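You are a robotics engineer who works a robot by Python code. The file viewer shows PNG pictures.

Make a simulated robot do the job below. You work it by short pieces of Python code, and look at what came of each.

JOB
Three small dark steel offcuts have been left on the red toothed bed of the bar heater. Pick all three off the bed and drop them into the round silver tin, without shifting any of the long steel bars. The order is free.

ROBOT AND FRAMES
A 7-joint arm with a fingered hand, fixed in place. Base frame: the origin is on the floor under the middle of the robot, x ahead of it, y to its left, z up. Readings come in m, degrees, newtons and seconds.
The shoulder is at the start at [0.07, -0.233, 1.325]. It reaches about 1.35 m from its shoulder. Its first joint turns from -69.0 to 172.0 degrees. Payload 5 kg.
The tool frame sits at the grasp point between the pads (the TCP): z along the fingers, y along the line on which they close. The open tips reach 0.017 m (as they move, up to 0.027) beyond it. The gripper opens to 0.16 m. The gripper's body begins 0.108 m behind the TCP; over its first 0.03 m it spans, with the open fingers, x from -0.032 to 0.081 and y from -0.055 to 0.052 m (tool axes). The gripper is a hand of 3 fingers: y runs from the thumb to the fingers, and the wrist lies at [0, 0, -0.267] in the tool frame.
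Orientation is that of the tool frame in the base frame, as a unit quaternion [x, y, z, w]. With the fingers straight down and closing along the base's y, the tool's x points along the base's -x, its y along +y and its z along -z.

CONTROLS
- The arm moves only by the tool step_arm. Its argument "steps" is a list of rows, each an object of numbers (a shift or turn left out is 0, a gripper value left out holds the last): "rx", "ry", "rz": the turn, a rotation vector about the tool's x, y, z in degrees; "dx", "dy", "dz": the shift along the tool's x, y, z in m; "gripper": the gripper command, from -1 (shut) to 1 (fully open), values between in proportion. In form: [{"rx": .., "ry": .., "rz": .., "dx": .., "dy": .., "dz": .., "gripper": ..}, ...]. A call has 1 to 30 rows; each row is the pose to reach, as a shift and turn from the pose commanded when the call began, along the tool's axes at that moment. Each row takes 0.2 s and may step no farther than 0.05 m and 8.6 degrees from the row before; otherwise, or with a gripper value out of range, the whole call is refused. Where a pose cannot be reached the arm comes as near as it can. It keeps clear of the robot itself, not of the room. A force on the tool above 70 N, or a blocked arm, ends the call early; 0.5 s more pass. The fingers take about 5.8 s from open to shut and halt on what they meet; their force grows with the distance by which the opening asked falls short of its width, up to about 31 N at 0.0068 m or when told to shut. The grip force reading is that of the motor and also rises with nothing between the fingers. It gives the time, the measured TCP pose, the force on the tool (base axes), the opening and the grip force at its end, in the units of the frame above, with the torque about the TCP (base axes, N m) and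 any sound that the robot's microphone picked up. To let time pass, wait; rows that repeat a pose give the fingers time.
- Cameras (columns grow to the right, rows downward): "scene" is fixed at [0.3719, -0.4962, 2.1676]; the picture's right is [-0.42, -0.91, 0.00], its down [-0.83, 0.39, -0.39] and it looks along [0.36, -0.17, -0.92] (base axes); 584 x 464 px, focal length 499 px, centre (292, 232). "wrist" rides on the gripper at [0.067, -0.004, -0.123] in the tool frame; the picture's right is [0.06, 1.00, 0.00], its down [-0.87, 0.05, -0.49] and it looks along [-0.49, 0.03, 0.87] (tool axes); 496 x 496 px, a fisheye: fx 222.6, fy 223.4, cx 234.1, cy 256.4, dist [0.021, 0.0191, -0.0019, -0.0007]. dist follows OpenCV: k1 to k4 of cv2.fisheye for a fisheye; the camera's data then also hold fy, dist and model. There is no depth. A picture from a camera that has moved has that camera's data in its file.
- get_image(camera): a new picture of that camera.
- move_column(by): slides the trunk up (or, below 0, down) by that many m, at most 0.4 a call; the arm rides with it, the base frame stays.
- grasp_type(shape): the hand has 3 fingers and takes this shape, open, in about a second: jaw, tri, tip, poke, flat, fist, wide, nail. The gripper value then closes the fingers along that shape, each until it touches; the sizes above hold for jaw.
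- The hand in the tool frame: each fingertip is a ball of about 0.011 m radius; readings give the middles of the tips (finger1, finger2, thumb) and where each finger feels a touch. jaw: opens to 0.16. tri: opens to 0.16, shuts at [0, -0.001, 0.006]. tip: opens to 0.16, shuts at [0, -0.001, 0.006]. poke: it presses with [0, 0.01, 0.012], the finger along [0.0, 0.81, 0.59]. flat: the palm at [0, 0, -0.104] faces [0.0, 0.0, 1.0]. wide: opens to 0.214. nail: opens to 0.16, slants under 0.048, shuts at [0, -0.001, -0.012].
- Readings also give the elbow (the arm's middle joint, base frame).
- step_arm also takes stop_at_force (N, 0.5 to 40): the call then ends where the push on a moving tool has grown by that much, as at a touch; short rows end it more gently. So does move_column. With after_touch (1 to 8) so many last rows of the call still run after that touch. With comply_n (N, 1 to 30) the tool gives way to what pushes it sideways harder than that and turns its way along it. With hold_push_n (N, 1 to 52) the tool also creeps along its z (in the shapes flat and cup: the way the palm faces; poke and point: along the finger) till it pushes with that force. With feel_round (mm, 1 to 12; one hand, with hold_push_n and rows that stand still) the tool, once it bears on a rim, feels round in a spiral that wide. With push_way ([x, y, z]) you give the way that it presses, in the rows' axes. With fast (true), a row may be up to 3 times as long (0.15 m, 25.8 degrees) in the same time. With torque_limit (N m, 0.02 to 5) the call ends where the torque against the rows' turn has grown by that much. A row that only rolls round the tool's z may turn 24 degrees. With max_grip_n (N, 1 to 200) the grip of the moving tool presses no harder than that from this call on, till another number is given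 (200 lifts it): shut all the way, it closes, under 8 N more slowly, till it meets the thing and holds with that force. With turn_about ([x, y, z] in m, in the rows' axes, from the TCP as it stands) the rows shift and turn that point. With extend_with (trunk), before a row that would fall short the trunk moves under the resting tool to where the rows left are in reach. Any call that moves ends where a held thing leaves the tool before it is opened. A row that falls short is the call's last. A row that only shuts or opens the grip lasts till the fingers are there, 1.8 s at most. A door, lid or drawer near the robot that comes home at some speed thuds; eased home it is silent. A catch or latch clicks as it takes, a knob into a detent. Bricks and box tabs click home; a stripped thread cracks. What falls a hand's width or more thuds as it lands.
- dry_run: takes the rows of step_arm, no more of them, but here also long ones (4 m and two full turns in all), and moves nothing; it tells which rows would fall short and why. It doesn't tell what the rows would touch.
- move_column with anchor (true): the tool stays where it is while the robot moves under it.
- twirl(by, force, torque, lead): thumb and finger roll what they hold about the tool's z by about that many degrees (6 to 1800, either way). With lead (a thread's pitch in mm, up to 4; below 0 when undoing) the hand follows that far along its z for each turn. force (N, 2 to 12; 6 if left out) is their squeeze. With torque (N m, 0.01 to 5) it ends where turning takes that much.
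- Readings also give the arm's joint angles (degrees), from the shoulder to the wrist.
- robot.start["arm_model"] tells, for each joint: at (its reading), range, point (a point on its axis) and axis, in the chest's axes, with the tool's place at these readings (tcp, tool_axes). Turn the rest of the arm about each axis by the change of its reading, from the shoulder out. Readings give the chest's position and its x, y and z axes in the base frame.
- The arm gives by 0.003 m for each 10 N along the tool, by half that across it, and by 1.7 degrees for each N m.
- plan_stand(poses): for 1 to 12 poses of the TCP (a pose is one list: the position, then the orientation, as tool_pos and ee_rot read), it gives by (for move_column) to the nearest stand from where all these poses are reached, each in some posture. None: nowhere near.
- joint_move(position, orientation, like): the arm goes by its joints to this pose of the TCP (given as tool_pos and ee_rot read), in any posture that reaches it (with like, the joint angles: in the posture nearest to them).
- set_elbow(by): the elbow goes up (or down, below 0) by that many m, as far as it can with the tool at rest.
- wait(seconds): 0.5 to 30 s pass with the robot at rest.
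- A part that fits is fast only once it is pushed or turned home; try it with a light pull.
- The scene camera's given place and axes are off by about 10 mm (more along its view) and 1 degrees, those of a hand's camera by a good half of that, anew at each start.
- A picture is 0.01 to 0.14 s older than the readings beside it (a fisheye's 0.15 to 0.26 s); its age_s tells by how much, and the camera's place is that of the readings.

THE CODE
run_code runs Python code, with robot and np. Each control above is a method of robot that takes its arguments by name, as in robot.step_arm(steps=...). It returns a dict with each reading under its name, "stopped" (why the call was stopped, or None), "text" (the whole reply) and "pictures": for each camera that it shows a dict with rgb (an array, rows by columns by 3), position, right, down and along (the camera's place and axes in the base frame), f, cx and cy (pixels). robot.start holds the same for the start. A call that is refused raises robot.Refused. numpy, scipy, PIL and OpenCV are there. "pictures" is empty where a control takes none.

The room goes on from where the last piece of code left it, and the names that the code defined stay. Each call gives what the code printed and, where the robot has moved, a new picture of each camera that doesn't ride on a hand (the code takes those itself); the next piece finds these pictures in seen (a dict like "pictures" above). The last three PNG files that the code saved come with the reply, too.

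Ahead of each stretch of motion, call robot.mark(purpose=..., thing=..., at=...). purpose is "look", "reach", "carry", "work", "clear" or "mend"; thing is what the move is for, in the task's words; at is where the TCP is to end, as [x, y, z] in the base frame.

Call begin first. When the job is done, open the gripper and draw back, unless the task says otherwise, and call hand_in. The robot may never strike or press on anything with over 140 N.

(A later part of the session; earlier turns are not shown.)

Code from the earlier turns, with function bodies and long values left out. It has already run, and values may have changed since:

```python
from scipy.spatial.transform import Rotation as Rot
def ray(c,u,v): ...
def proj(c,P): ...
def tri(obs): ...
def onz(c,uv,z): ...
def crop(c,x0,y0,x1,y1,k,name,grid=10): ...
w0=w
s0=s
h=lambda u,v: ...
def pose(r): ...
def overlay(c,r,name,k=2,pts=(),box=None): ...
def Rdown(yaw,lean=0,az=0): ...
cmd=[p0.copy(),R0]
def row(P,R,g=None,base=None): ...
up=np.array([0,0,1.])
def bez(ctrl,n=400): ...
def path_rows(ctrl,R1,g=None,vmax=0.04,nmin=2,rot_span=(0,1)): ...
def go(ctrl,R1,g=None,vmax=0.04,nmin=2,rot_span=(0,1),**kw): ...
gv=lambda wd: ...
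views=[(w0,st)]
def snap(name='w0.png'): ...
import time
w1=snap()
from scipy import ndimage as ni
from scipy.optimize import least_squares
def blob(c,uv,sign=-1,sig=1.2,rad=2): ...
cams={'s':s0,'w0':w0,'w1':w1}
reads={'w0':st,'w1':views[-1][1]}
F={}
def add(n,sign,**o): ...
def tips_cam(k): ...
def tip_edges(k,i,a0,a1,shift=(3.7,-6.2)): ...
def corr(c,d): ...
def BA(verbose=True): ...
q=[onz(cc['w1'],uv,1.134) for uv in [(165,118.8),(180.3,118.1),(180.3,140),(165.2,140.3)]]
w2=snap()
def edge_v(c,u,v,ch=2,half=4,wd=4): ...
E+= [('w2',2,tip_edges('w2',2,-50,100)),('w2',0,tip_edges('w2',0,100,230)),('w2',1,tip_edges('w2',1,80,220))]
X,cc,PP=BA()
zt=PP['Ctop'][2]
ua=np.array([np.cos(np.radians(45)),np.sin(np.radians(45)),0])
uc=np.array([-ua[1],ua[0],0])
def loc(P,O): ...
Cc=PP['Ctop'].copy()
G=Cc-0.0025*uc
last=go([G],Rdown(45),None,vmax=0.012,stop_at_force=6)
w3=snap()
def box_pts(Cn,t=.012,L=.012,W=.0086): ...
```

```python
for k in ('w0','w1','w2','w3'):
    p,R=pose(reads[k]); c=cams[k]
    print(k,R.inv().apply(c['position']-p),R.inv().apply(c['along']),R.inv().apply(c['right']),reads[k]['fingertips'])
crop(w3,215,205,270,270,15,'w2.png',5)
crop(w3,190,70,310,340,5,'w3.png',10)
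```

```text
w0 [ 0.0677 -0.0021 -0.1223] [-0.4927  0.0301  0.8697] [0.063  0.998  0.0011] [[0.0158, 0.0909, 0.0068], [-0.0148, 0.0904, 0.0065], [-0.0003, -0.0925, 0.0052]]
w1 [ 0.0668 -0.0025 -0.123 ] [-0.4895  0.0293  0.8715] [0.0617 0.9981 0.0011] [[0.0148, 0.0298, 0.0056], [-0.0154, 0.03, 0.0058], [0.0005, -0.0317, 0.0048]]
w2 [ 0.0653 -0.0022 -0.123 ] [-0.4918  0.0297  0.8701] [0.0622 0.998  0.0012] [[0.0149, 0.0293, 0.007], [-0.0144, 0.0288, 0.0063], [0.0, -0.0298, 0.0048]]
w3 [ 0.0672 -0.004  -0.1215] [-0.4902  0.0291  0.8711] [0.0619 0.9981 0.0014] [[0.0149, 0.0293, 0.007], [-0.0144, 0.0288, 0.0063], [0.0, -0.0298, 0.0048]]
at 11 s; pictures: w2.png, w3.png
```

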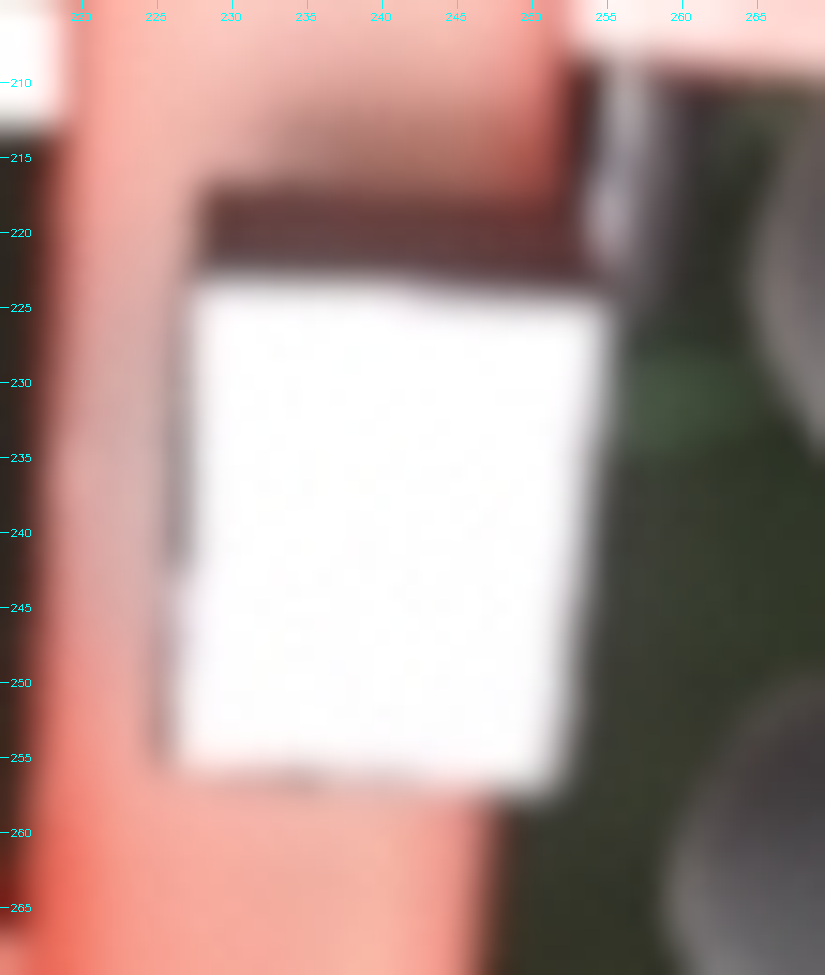

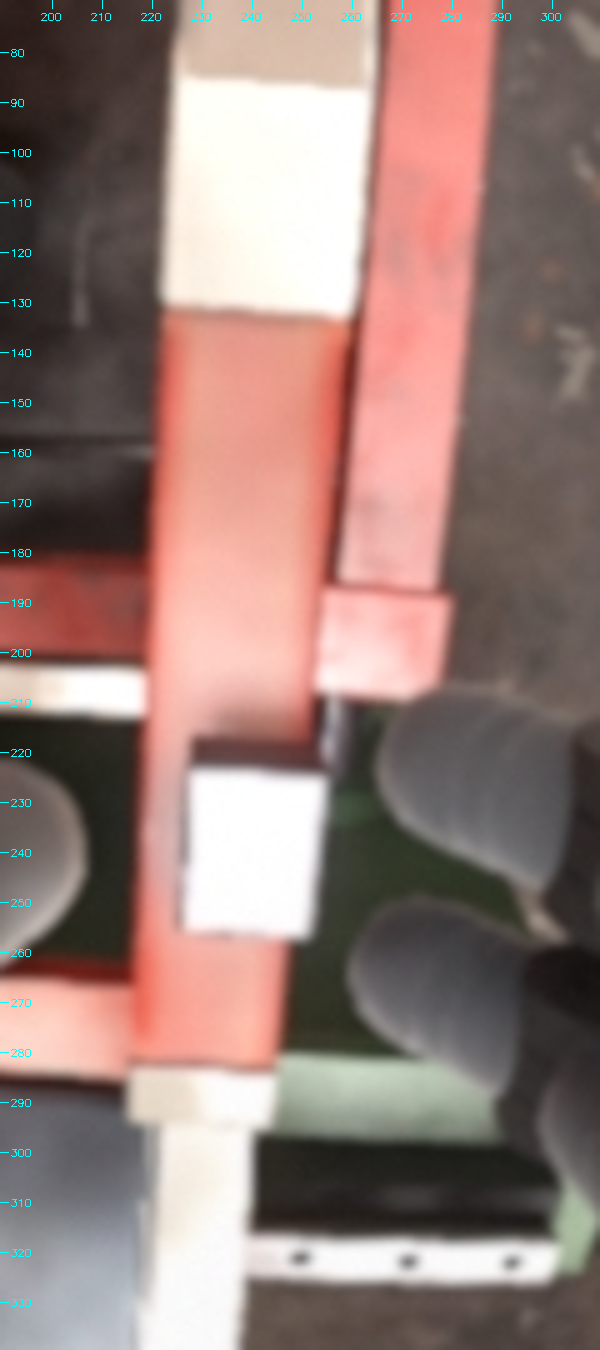

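```python
add('r1',-1,w3=(249.7,321));add('r2',-1,w3=(271,321.8));add('r3',-1,w3=(292,322))
add('Ctop',0,w3=(239.9,240.6))
add('e1',0,w3=edge_v(w3,241.3,132));add('e2',0,w3=edge_v(w3,244.3,85.8));add('e3',0,w3=edge_v(w3,230.3,282.7))
E+= [('w3',2,tip_edges('w3',2,-50,100,(2,-8))),('w3',0,tip_edges('w3',0,100,230,(2,-8))),('w3',1,tip_edges('w3',1,80,220,(2,-8)))]
def camM(c): return Rot.from_matrix(np.array([c['right'],c['down'],c['along']]).T)
ks=['w0','w1','w2','w3']
tn=np.array([0.067,-0.0036,-0.1227]); Rn=Rot.concatenate([pose(reads[k])[1].inv()*camM(cams[k]) for k in ks]).mean()
def fused(c,r):
    p,R=pose(r); R2=camM(c)*Rn.inv(); Rm=Rot.concatenate([R,R2]).mean()
    return (p+c['position']-Rm.apply(tn))/2,Rm
def mkcam(c,p,R,m):
    Rc=R*Rn*Rot.from_rotvec(m[3:6]); M=Rc.as_matrix(); o=dict(c)
    o.update(position=p+R.apply(tn+m[:3]),right=M[:,0],down=M[:,1],along=M[:,2]); return o
def BA2(show=None):
    names=[n for n in F if len(F[n])>1]; wk=[k for k in cams if k[0]=='w']; nw=len(wk)
    P0=[tri([(cams[k],uv) for k,uv in F[n].items()])[0] if n not in PP else PP[n] for n in names]
    fu={k:fused(cams[k],reads[k]) for k in wk}
    c0=dict(w0);c0.update(position=np.zeros(3),right=np.eye(3)[0],down=np.eye(3)[1],along=np.eye(3)[2])
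    Er=[(np.array(reads[k]['fingertips'][i]),np.array([ray(c0,*uv)[1] for uv in pts])) for k,i,pts in E]
    def unpack(x):
        tp={k:(fu[k][0]+x[13+6*j:16+6*j],fu[k][1]*Rot.from_rotvec(x[16+6*j:19+6*j])) for j,k in enumerate(wk)}
        cc={k:mkcam(cams[k],*tp[k],x[:6]) for k in wk}; cc['s']=corr(s0,x[6:12])
        return cc,tp,x[13+6*nw:].reshape(-1,3)
    def res(x):
        cc,tp,P=unpack(x); o=[x[:3]/.004,x[3:6]/.007,x[6:9]/.01,x[9:12]/.015,[(x[12]-.011)/.0007],(x[13:13+6*nw].reshape(-1,6)/([.0006]*3+[.0015]*3)).ravel()]
        for n,p in zip(names,P):
            for k,uv in F[n].items(): o.append((proj(cc[k],p)-uv)/.3)
        Rc=Rn*Rot.from_rotvec(x[3:6])
        for t,D in Er: o.append((np.linalg.norm(np.cross(t-tn-x[:3],Rc.apply(D)),axis=1)-x[12])/.002)
        return np.concatenate(o)
    so=least_squares(res,np.r_[np.zeros(12),.011,np.zeros(6*nw),np.ravel(P0)],loss='soft_l1',x_scale=.001,max_nfev=40)
    cc,tp,P=unpack(so.x); sd=np.sqrt(np.diag(np.linalg.inv(so.jac.T@so.jac)))[13+6*nw:].reshape(-1,3)
    print('wrist',so.x[:3],np.degrees(so.x[3:6]),'scene',so.x[6:9],np.degrees(so.x[9:12]),'r',so.x[12],'cost',so.cost)
    for j,(n,p) in enumerate(zip(names,P)):
        if show is None or n in show: print(n,p,sd[j],{k:np.round(proj(cc[k],p)-uv,1).tolist() for k,uv in F[n].items()})
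    for k in wk: print(k,tp[k][0],tp[k][0]-pose(reads[k])[0])
    return so.x,cc,tp,dict(zip(names,P))
X2,cc,tp,PP=BA2(['Ctop','e1','e2','e3','r1','tin'])
print('block top in tool',tp['w3'][1].inv().apply(PP['Ctop']-tp['w3'][0]))
zt=PP['Ctop'][2]
for uv in [(227.5,223),(255,224.5),(251.5,257.3),(226,255.8)]: print(loc(onz(cc['w3'],uv,zt),PP['Ctop']))
for t in (.008,.010,.012): print(t,loc(onz(cc['w3'],(240,217),zt-t),PP['Ctop']),'plate',loc(onz(cc['w3'],(216,270),zt-t),PP['Ctop']),loc(onz(cc['w3'],(246.5,270),zt-t),PP['Ctop']))
```

```text
wrist [-0.0047 -0.001  -0.0014] [ 0.1328 -0.0378 -0.2725] scene [-0.004  -0.0028 -0.003 ] [-0.4816  0.6323  0.6676] r 0.011338718588309614 cost 21.59441221032337
r1 [ 0.6956 -0.6141  0.8355] [0.0019 0.0016 0.0031] {'w1': [-0.1, -0.2], 's': [0.0, -0.1], 'w0': [0.2, -0.0], 'w2': [0.2, 0.0], 'w3': [-0.0, 0.1]}
Ctop [ 0.4722 -0.9245  1.1311] [0.0006 0.0007 0.0019] {'w1': [-0.2, -0.0], 's': [-0.1, 0.3], 'w2': [0.0, 0.1], 'w3': [0.0, -0.0]}
tin [ 1.033  -0.5163  1.2011] [0.0037 0.0022 0.0041] {'s': [0.1, 0.0], 'w0': [0.1, 0.1]}
e1 [ 0.4275 -0.975   1.1197] [0.0006 0.0008 0.0026] {'w2': [0.1, -0.1], 'w1': [-0.0, 0.0], 'w3': [-0.0, 0.1]}
e2 [ 0.4075 -0.9953  1.1193] [0.0007 0.0009 0.0028] {'w2': [0.0, 0.3], 'w1': [0.1, -0.0], 'w3': [-0.0, -0.2]}
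e3 [ 0.5058 -0.8965  1.1191] [0.0008 0.0008 0.002 ] {'w2': [-0.1, -0.2], 'w1': [0.0, 0.0], 'w3': [0.0, 0.1]}
w0 [ 0.498  -0.3142  1.4753] [-0.0005  0.0009 -0.0002]
w1 [ 0.475  -0.8208  1.2554] [-0.0002 -0.     -0.0003]
w2 [ 0.4716 -0.9252  1.1745] [ 0.0002  0.002  -0.0001]
w3 [ 0.4749 -0.9256  1.1374] [-0.0001 -0.0005  0.0025]
block top in tool [0.0011 0.0027 0.0062]
[-11.5  -8.7   0. ]
[-11.8   8.6   0. ]
[11.8  8.8  0. ]
[11.9 -8.4  0. ]
0.008 [-13.2  -0.9  -8. ] plate [ 29.  -15.4  -8. ] [27.3  7.2 -8. ]
0.01 [-12.5  -0.8 -10. ] plate [ 30.3 -15.5 -10. ] [ 28.6   7.4 -10. ]
0.012 [-11.8  -0.7 -12. ] plate [ 31.6 -15.6 -12. ] [ 29.9   7.6 -12. ]
at 11 s; pictures: none, as the robot has not moved
```

```python
rows=[dict(dx=0.001,dz=0.002,gripper=-1)]*2
last=robot.step_arm(steps=rows,max_grip_n=6)
cmd[0]=cmd[0]+cmd[1].apply([0.001,0,0.002])
print(last['text'])
time.sleep(0.3)
w4=snap(); print(views[-1][1]['text'])
crop(w4,170,190,300,300,8,'w2.png')
```

```text
time: 11.5
tool_pos: [0.4737, -0.9275, 1.1314]
ee_rot: [-0.383, 0.924, -0.001, 0.002]
wrist_force: [-1.0, 0.6, 1.0]
wrist_torque: [0.02, 0.01, -0.01]
width: 0.0134
grasp_force: 1.8
shape: tip
fingertips: [[0.0153, 0.0179, 0.0069], [-0.015, 0.018, 0.0067], [-0.0007, -0.0202, 0.0051]]
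touch: [[0.0155, 0.0101, 0.0116], [-0.0144, 0.0105, 0.0113], [-0.0001, -0.0113, 0.0098]]
joint angles: [0.9, 123.9, -29.1, 88.7, -62.2, 34.0, -46.7]
elbow: [0.0973, -0.7131, 1.624]
joints allow a turn about the tool's z of: [220.0, -160.0]
trunk travel left (down, up): [-0.715, 0.225]
chest position: [0.0021, -0.0097, 1.324]
chest axes: [[1.0, 0.0, -0.002], [0.0, 1.0, 0.0067], [0.002, -0.0067, 1.0]]
time: 11.5
tool_pos: [0.4737, -0.9275, 1.1314]
ee_rot: [-0.383, 0.924, -0.001, 0.002]
wrist_force: [-1.0, 0.6, 1.0]
wrist_torque: [0.02, 0.01, -0.01]
width: 0.0134
grasp_force: 1.8
shape: tip
fingertips: [[0.0153, 0.0179, 0.0069], [-0.015, 0.018, 0.0067], [-0.0007, -0.0202, 0.0051]]
touch: [[0.0155, 0.0101, 0.0116], [-0.0144, 0.0105, 0.0113], [-0.0001, -0.0113, 0.0098]]
joint angles: [0.9, 123.9, -29.1, 88.7, -62.2, 34.0, -46.7]
elbow: [0.0973, -0.7131, 1.624]
joints allow a turn about the tool's z of: [220.0, -160.0]
trunk travel left (down, up): [-0.715, 0.225]
chest position: [0.0021, -0.0097, 1.324]
chest axes: [[1.0, 0.0, -0.002], [0.0, 1.0, 0.0067], [0.002, -0.0067, 1.0]]
at 11 s; pictures: scene, w0.png, w2.png
```

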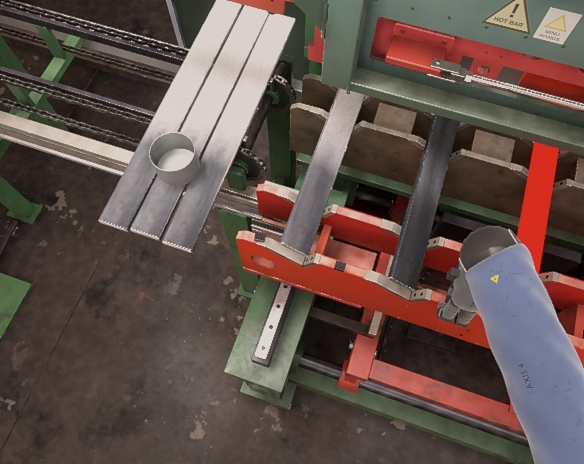

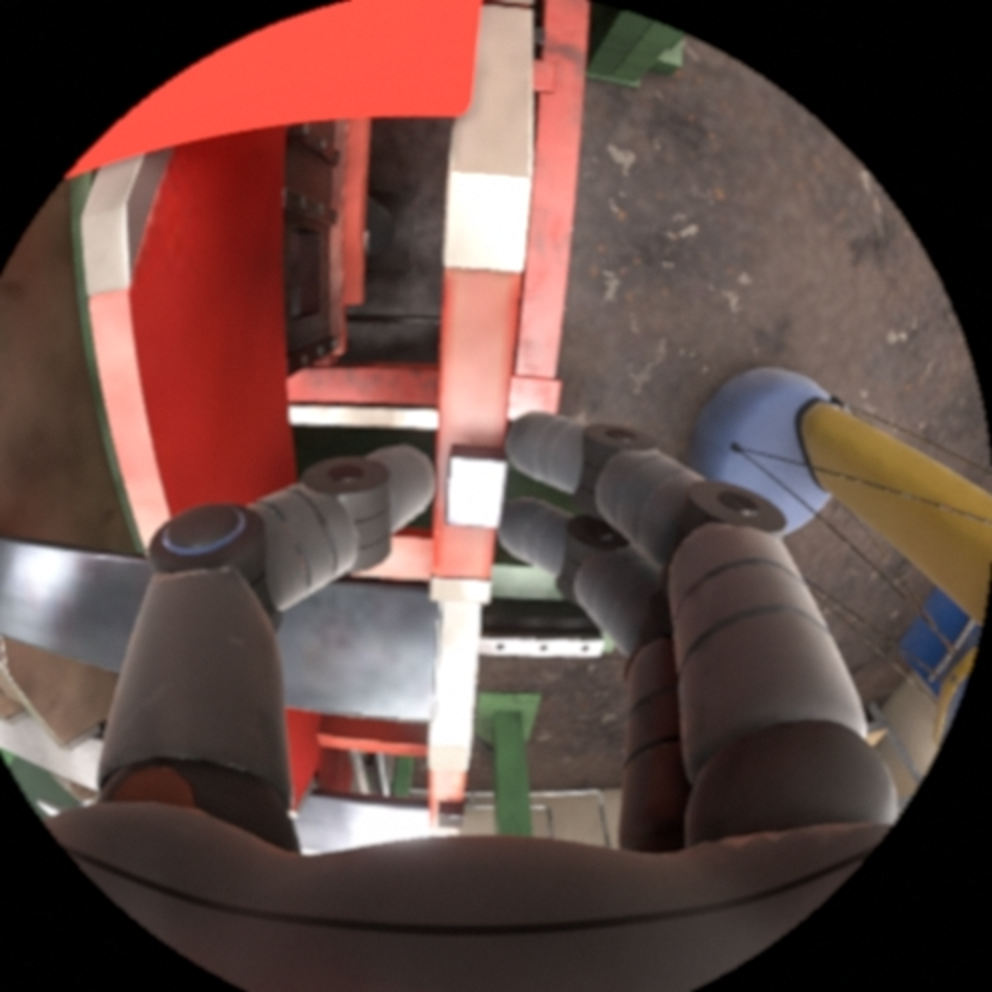

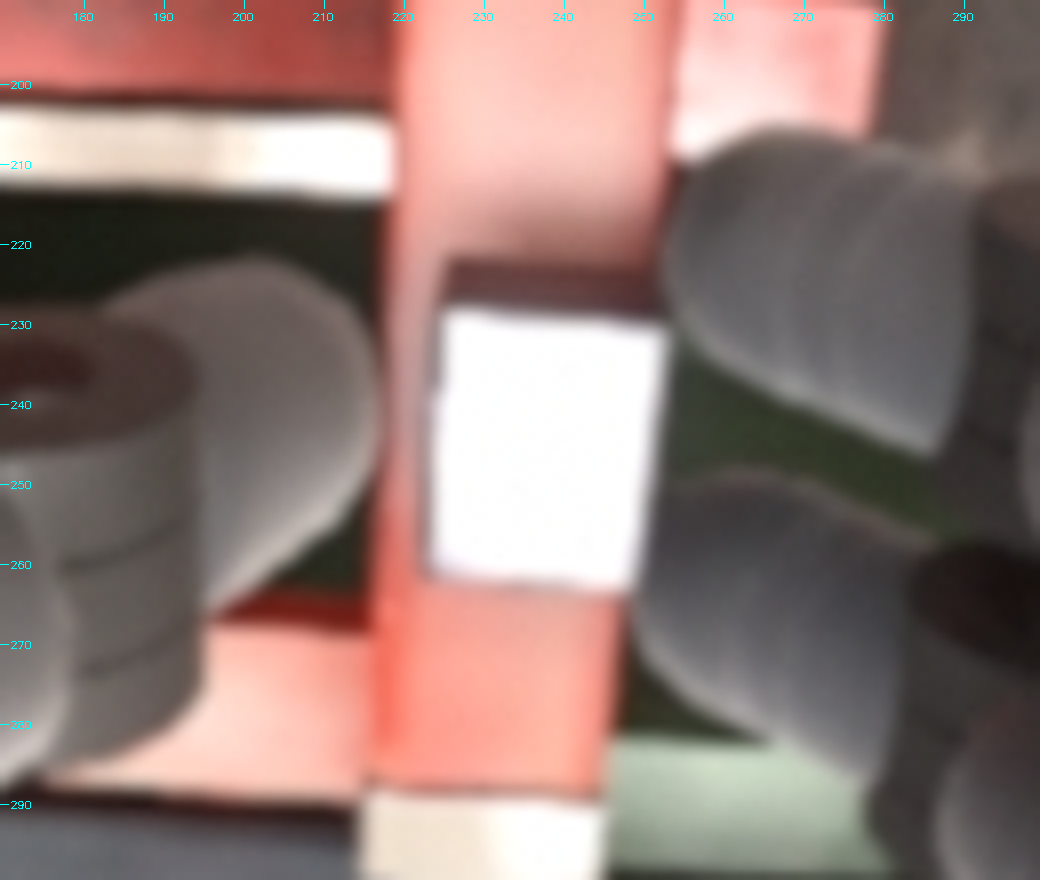

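```python
r=robot.get_image(camera='wrist'); print(r['text'])
robot.mark(purpose='mend',thing='steel offcut (right one)',at=[0.4737,-0.927,1.1355])
rows=[dict(dz=-0.0015),dict(dz=-0.003),dict(dz=-0.004),dict(dz=-0.004)]
last=robot.step_arm(steps=rows)
cmd[0]=cmd[0]+cmd[1].apply([0,0,-0.004])
print(last['stopped'],last['text'])
time.sleep(0.3)
w5=snap()
crop(w5,170,190,300,300,8,'w2.png')
```

```text
taken
None time: 12.4
tool_pos: [0.4731, -0.9259, 1.1364]
ee_rot: [-0.383, 0.924, -0.001, 0.002]
wrist_force: [-0.1, -0.4, -0.6]
wrist_torque: [-0.02, 0.02, -0.03]
width: 0.0152
grasp_force: 6.1
shape: tip
fingertips: [[0.0152, 0.0176, 0.006], [-0.0147, 0.0165, 0.0062], [-0.0004, -0.0188, 0.0037]]
touch: [[0.0108, 0.0096, 0.0057], [-0.0128, 0.0089, 0.007], [-0.0001, -0.009, 0.0039]]
joint angles: [1.0, 124.2, -29.1, 88.8, -62.4, 34.2, -46.7]
elbow: [0.0971, -0.708, 1.6254]
joints allow a turn about the tool's z of: [220.0, -160.0]
trunk travel left (down, up): [-0.715, 0.225]
chest position: [0.0023, -0.0098, 1.3239]
chest axes: [[1.0, 0.0, -0.0021], [0.0, 1.0, 0.0068], [0.0021, -0.0068, 1.0]]
at 12 s; pictures: scene, w0.png, w2.png
```

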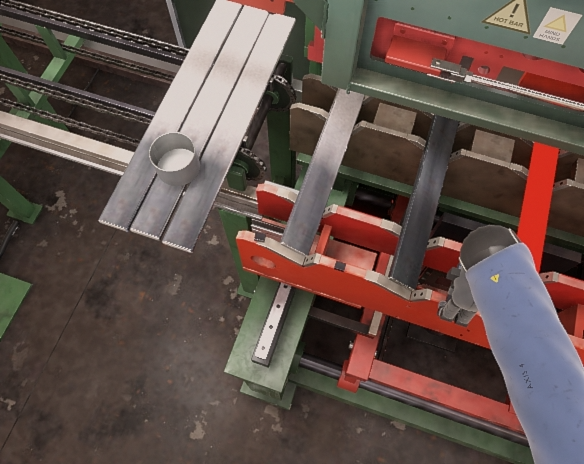

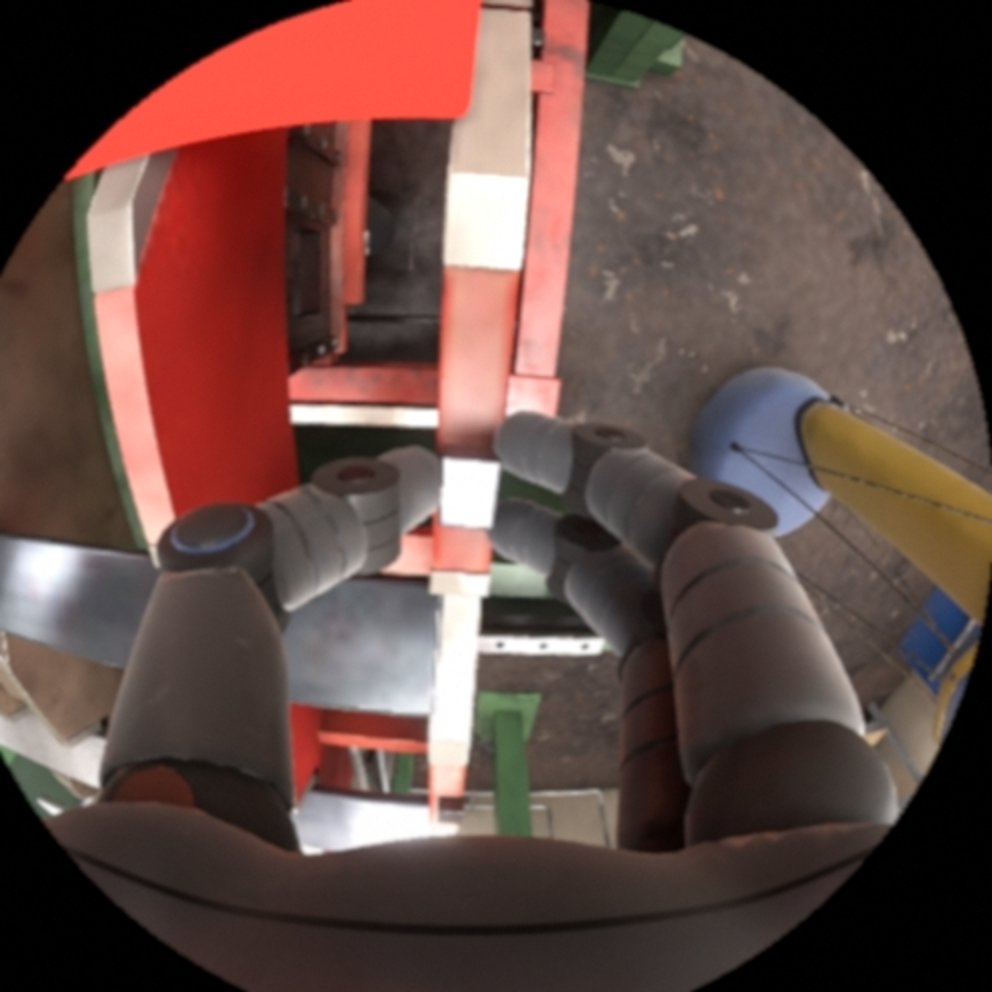

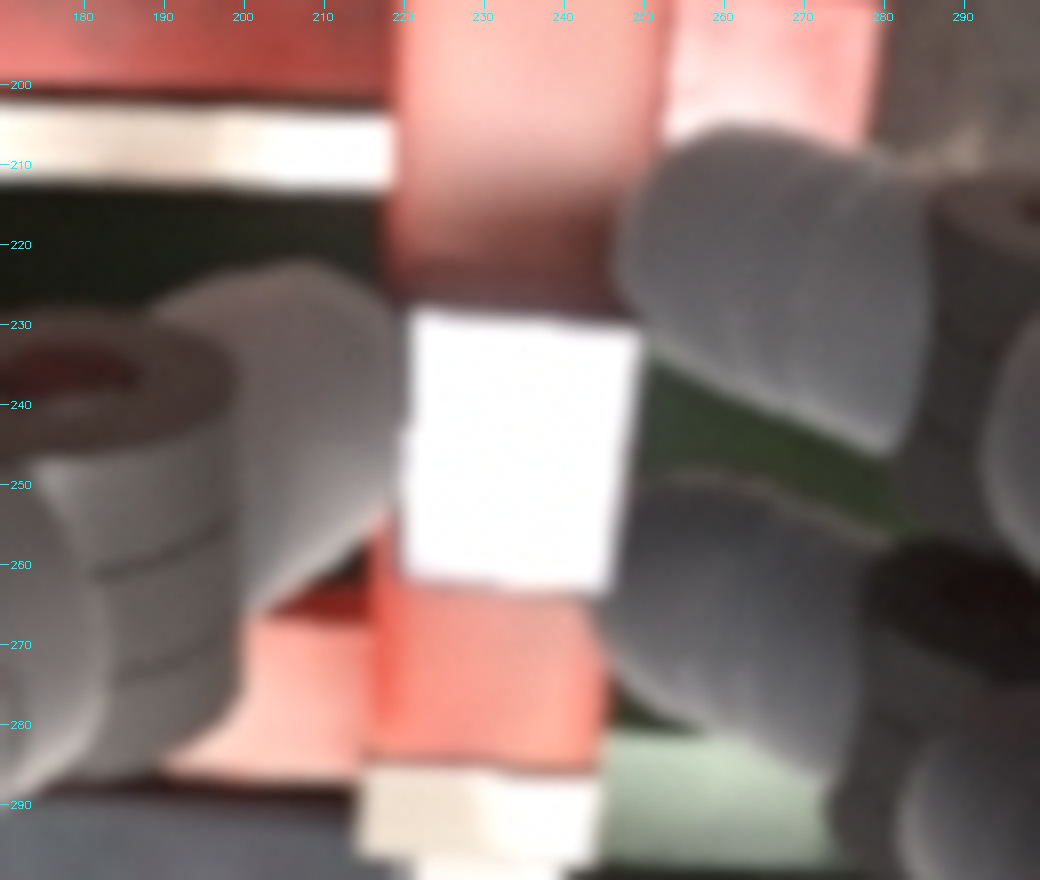

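```python
ct=mkcam(w5,np.zeros(3),Rot.identity(),X2[:6])
def onx(uv,x):
    o,d=ray(ct,*uv); return o+d*(x-o[0])/d[0]
J=dict(t1=onx((178,236),.012),t2=onx((106,263),.014),f1=onx((305,216),.025),f2=onx((365,249),.027)); print(J)
T=PP['tin'].copy()
rim=[onz(cc['s'],uv,T[2]) for uv in [(149,152),(194,150),(174,132),(169,171.2),(156,138.5),(187,164.7)]]
print([np.round(np.linalg.norm(p-T),4) for p in rim])
def hand_pts(extra=0.008):
    o=[]
    for x,ch,sg in ((0,[(-.019,.005),J['t1'][1:],J['t2'][1:],(-.04,-.11)],-1),(.015,[(.018,.006),J['f1'][1:],J['f2'][1:],(.04,-.11)],1),(-.015,[(.018,.006),J['f1'][1:],J['f2'][1:],(.04,-.11)],1)):
        ch=np.array(ch)
        for a,b in zip(ch[:-1],ch[1:]):
            for t in np.linspace(0,1,8): y,z=a+(b-a)*t; o.append([x,y+sg*extra,z])
    return np.array(o)
def clear(P,R):
    H=P+R.apply(hand_pts())-T
    return np.hypot(np.hypot(H[:,0],H[:,1])-0.051,H[:,2]).min()-0.013
for yaw in (45,20,-16):
    for lean in (15,20):
        print(yaw,lean,[(hh,round(clear(T+hh*up,Rdown(yaw,lean,-16)),4)) for hh in (0,0.01,0.02,0.03)])
for yaw,lean in ((45,15),(45,18),(45,20),(20,15),(20,18)):
    R=Rdown(yaw,lean,-16)
    print(yaw,lean,robot.dry_run(steps=path_rows([cmd[0]+0.16*up,T+np.array([-0.25,-0.2,0.07]),T+0.06*up],R,rot_span=(.1,1))+[row(T+0.02*up,R)])['text'].split('\n')[0])
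```

```text
{'t1': array([ 0.012 , -0.0323, -0.0156]), 't2': array([ 0.014 , -0.0572, -0.0506]), 'f1': array([ 0.025 ,  0.0384, -0.0052]), 'f2': array([ 0.027 ,  0.0539, -0.0479])}
[np.float64(0.0508), np.float64(0.0503), np.float64(0.0526), np.float64(0.0503), np.float64(0.0522), np.float64(0.0503)]
45 15 [(0, np.float64(-0.0109)), (0.01, np.float64(-0.0094)), (0.02, np.float64(-0.0001)), (0.03, np.float64(0.0095))]
45 20 [(0, np.float64(-0.0112)), (0.01, np.float64(-0.0094)), (0.02, np.float64(-0.0039)), (0.03, np.float64(0.0058))]
20 15 [(0, np.float64(-0.0118)), (0.01, np.float64(-0.0077)), (0.02, np.float64(0.0017)), (0.03, np.float64(0.0111))]
20 20 [(0, np.float64(-0.011)), (0.01, np.float64(-0.01)), (0.02, np.float64(-0.0013)), (0.03, np.float64(0.0083))]
-16 15 [(0, np.float64(-0.0107)), (0.01, np.float64(-0.0022)), (0.02, np.float64(0.0066)), (0.03, np.float64(0.0154))]
-16 20 [(0, np.float64(-0.0111)), (0.01, np.float64(-0.0034)), (0.02, np.float64(0.0055)), (0.03, np.float64(0.0144))]
45 15 every row is in reach
45 18 every row is in reach
45 20 every row is in reach
20 15 every row is in reach
20 18 every row is in reach
at 12 s; pictures: scene
```

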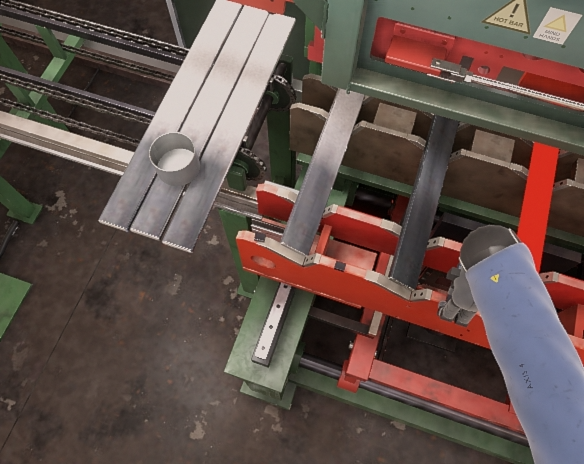

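```python
RT=Rdown(45,16,-16); D=T+0.035*up
robot.mark(purpose='carry',thing='steel offcut (right one)',at=[float(x) for x in D])
last=go([cmd[0]+0.17*up,T+np.array([-0.12,-0.09,0.12]),D],RT,None,vmax=0.036,rot_span=(.1,.9))
time.sleep(0.3)
w6=snap()
c6=mkcam(w6,*fused(w6,last),X2[:6])
overlay(c6,last,'w2.png',4,pts=[T+0.051*np.array([np.cos(a),np.sin(a),0]) for a in np.linspace(0,6.28,30)],box=(120,120,360,340))
```

```text
25 rows; stopped: None | aim [ 1.033  -0.5163  1.2361]
time: 17.9
tool_pos: [1.0323, -0.515, 1.2373]
ee_rot: [-0.378, 0.915, -0.088, 0.112]
wrist_force: [0.2, -0.6, 0.2]
wrist_torque: [-0.02, 0.0, 0.0]
width: 0.0152
grasp_force: 6.5
shape: tip
fingertips: [[0.0152, 0.0176, 0.006], [-0.0147, 0.0165, 0.0062], [-0.0004, -0.0188, 0.0037]]
touch: [[0.0107, 0.009, 0.006], [-0.013, 0.0088, 0.0056], [-0.0001, -0.0095, 0.0049]]
joint angles: [-60.2, 146.0, 56.6, 54.7, -77.0, 19.5, -25.7]
elbow: [0.5017, -0.523, 1.5473]
joints allow a turn about the tool's z of: [200.0, -140.0]
trunk travel left (down, up): [-0.715, 0.225]
chest position: [0.0078, -0.0064, 1.3244]
chest axes: [[1.0, 0.0, -0.0054], [0.0001, 1.0, 0.0047], [0.0054, -0.0047, 1.0]]
at 18 s; pictures: scene, w0.png, w2.png
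```

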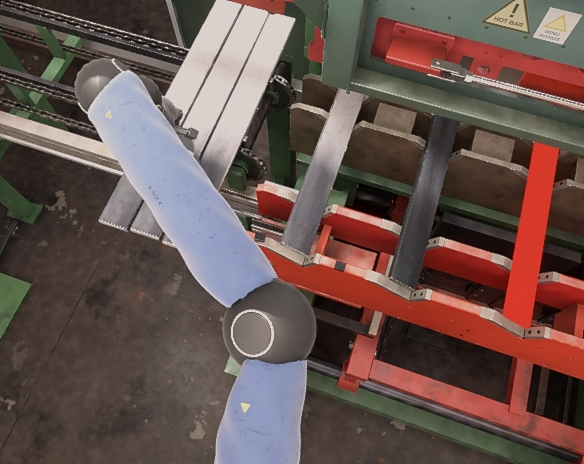

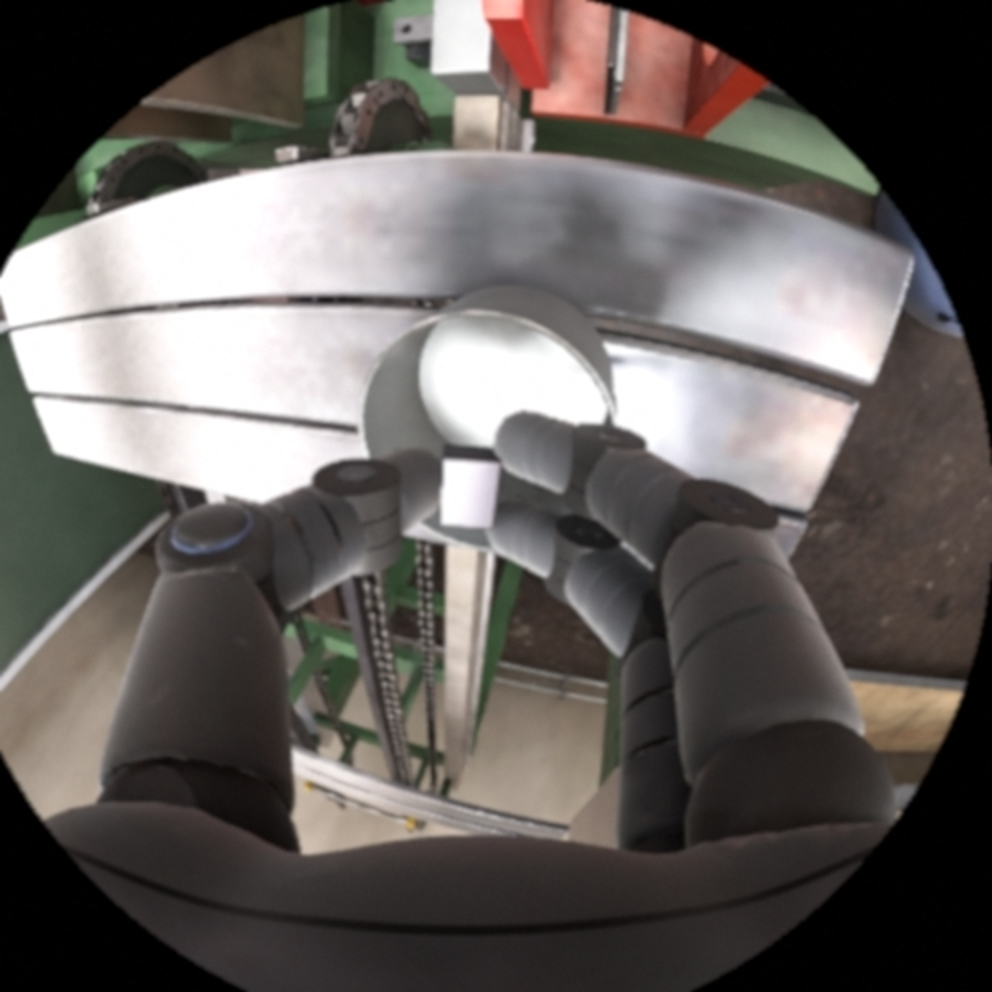

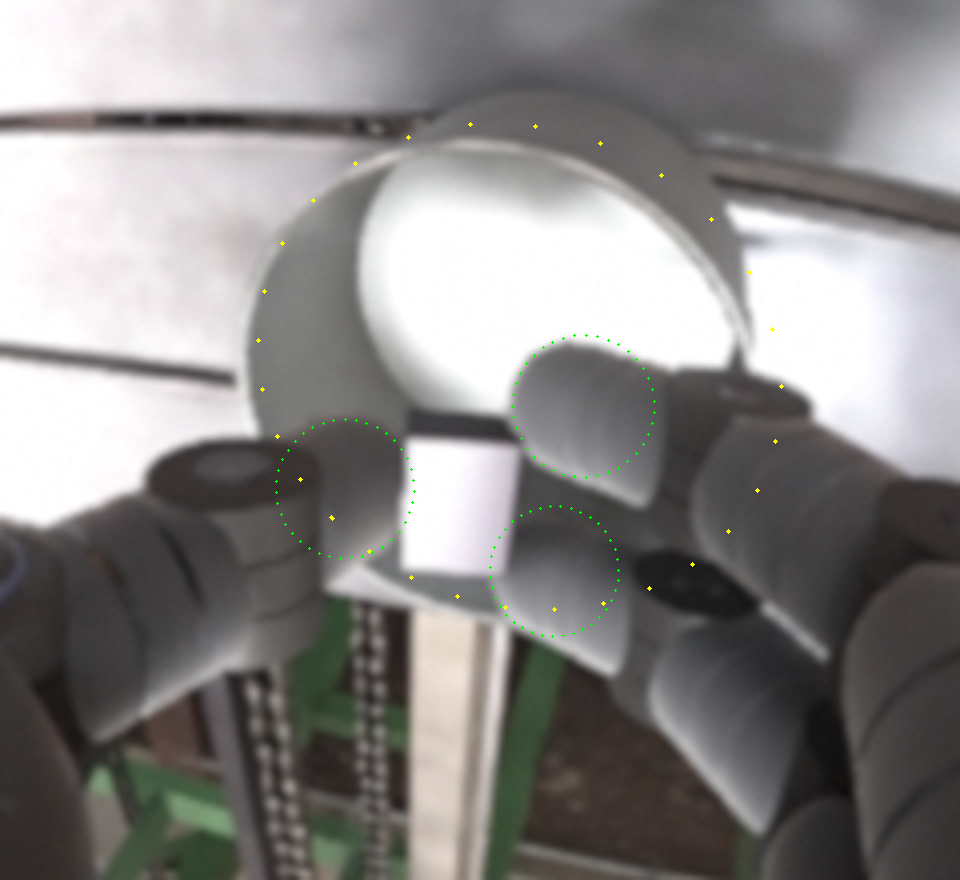

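```python
robot.mark(purpose='clear',thing='steel offcut (right one)',at=[float(x) for x in D])
last=robot.step_arm(steps=[dict(gripper=gv(0.036))]); print(last['stopped'],last['text'])
time.sleep(0.5)
w7=snap()
c7=mkcam(w7,*fused(w7,views[-1][1]),X2[:6])
rp=[(120+u/4-.375,120+v/4-.375) for u,v in [(246,350),(270,255),(340,182),(470,143),(580,168),(680,240),(742,335),(380,578),(460,610)]]
sp_=[(149,152),(194,150),(174,132.4),(169,171.2),(156,138.8),(187,164.7)]
def rr(x): return [np.linalg.norm(onz(c7,uv,x[2])-x[:3])-x[3] for uv in rp]+[.3*(np.linalg.norm(onz(cc['s'],uv,x[2])-x[:3])-x[3]) for uv in sp_]
so=least_squares(rr,np.r_[T,.051]); print('tin',so.x,so.fun)
crop(s0,325,250,355,280,30,'s1.png',5)
crop(s0,245,222,275,252,30,'s2.png',5)
```

```text
None time: 19.1
tool_pos: [1.0326, -0.5148, 1.2374]
ee_rot: [-0.378, 0.915, -0.088, 0.112]
wrist_force: [0.1, 0.7, -0.6]
mean force: [0.0, 0.15, -0.12]
wrist_torque: [-0.04, -0.01, 0.04]
width: 0.0346
grasp_force: 0.1
shape: tip
fingertips: [[0.0141, 0.0277, 0.0065], [-0.0153, 0.0275, 0.0072], [-0.0004, -0.0297, 0.005]]
joint angles: [-60.2, 146.1, 56.5, 54.7, -76.9, 19.6, -25.7]
elbow: [0.5017, -0.523, 1.5473]
joints allow a turn about the tool's z of: [200.0, -140.0]
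trunk travel left (down, up): [-0.715, 0.225]
chest position: [0.0077, -0.0063, 1.3244]
chest axes: [[1.0, 0.0, -0.0054], [0.0, 1.0, 0.0046], [0.0054, -0.0046, 1.0]]
heard: thud
tin [ 1.04   -0.5155  1.1983  0.0515] [-0.0003  0.0001  0.0001  0.0004 -0.0003 -0.0008 -0.      0.0006  0.0004
 -0.001   0.0005 -0.0012  0.0009 -0.0015  0.0012]
at 19 s; pictures: scene, w0.png, s1.png, s2.png
```

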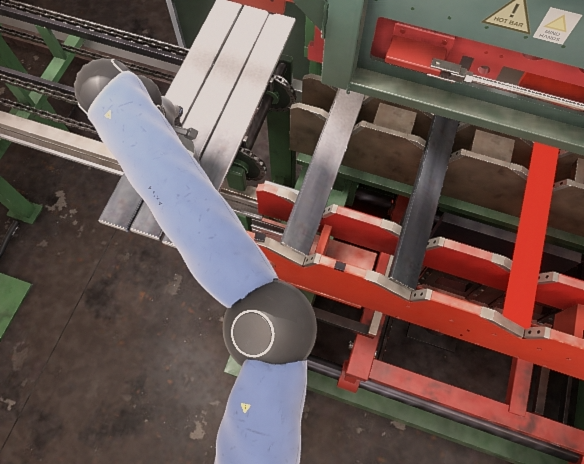

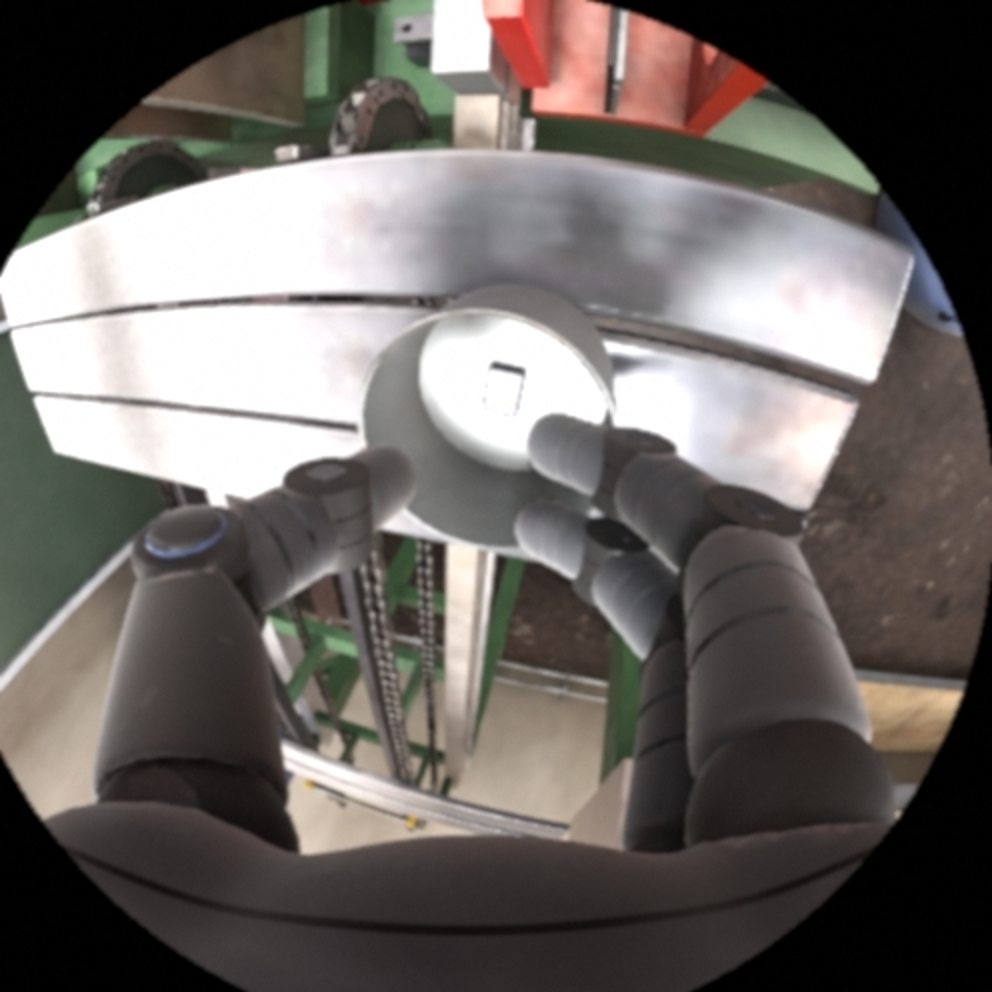

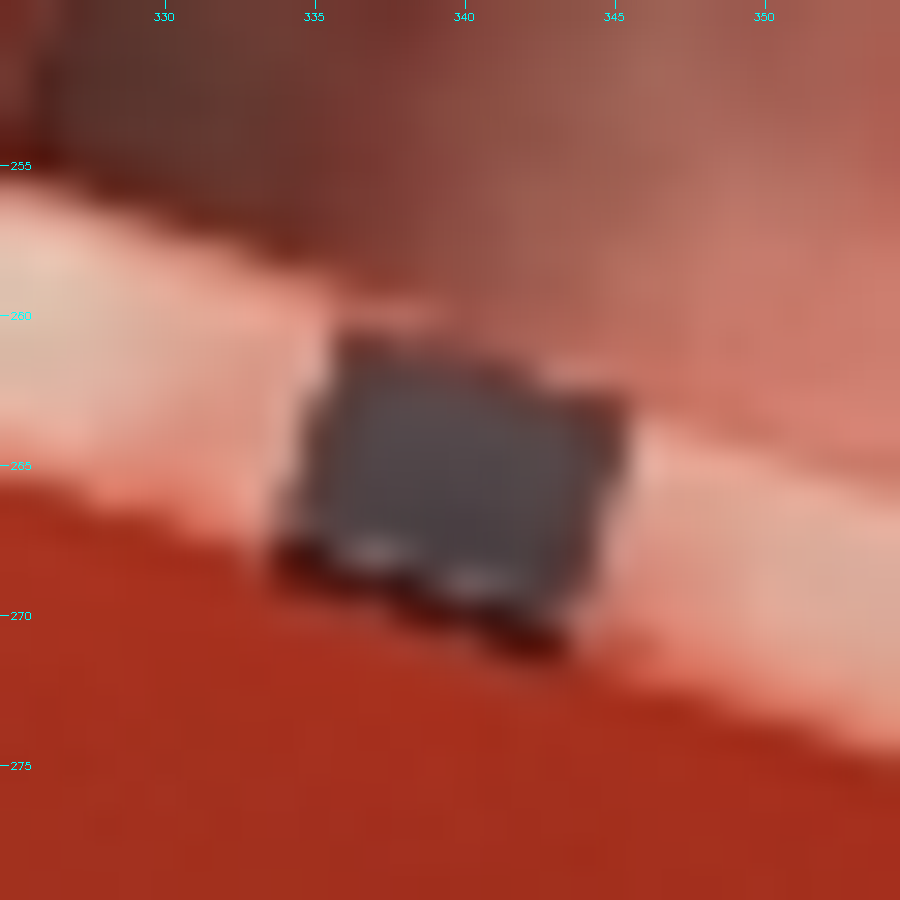

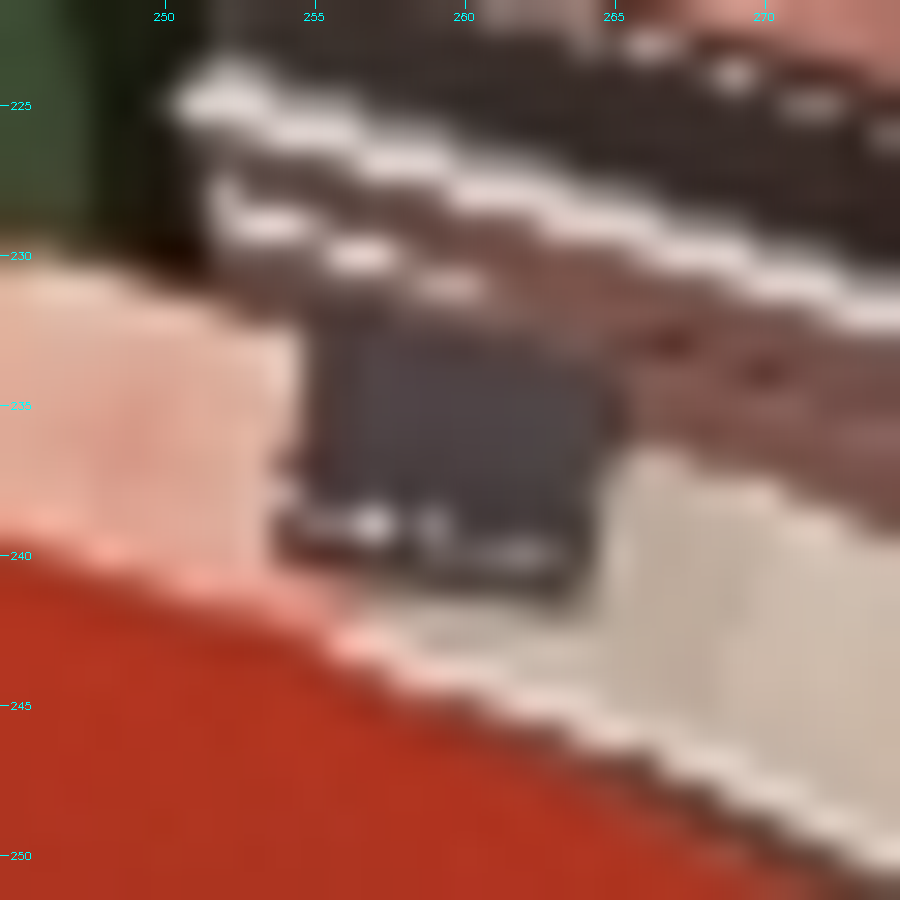

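```python
T=np.array([1.040,-0.5155,1.199])
B=onz(cc['s'],(339.7,265.2),1.132); A=onz(cc['s'],(259.6,235.7),1.132); print(B,A,loc(B,PP['Ctop']),loc(A,PP['Ctop']))
PB=B-0.003*uc+0.04*up
robot.mark(purpose='reach',thing='steel offcut (middle one)',at=[float(PB[0]),float(PB[1]),1.135])
last=go([cmd[0]+np.array([-0.06,-0.035,0.04]),PB+0.10*up,PB],Rdown(45),gv(0.036),vmax=0.036,rot_span=(.08,.85))
time.sleep(0.5)
w8=snap(); r8=views[-1][1]
p8,R8=fused(w8,r8); c8=mkcam(w8,p8,R8,X2[:6]); print(p8,proj(c8,B))
crop(w8,205,185,275,255,14,'w2.png',5)
```

```text
[ 0.6475 -0.7483  1.132 ] [ 0.7877 -0.6187  1.132 ] [248.6   0.6   0.9] [439.3  -6.9   0.9]
17 rows; stopped: None | aim [ 0.6497 -0.7504  1.172 ]
time: 22.9
tool_pos: [0.6495, -0.7503, 1.173]
ee_rot: [-0.383, 0.924, -0.003, 0.0]
wrist_force: [-0.1, 0.2, -0.1]
wrist_torque: [-0.01, 0.01, 0.02]
width: 0.0348
grasp_force: 0.1
shape: tip
fingertips: [[0.0141, 0.0277, 0.0065], [-0.0153, 0.0275, 0.0072], [-0.0004, -0.0297, 0.005]]
joint angles: [-19.2, 126.7, 3.3, 91.6, -68.5, 33.1, -29.3]
elbow: [0.2172, -0.6807, 1.6305]
joints allow a turn about the tool's z of: [200.0, -160.0]
trunk travel left (down, up): [-0.715, 0.225]
chest position: [0.0043, -0.0078, 1.325]
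chest axes: [[1.0, -0.0002, -0.0031], [0.0002, 1.0, 0.0061], [0.0031, -0.0061, 1.0]]
[ 0.649  -0.7494  1.1728] [238.138  222.9068]
at 23 s; pictures: scene, w0.png, w2.png
```

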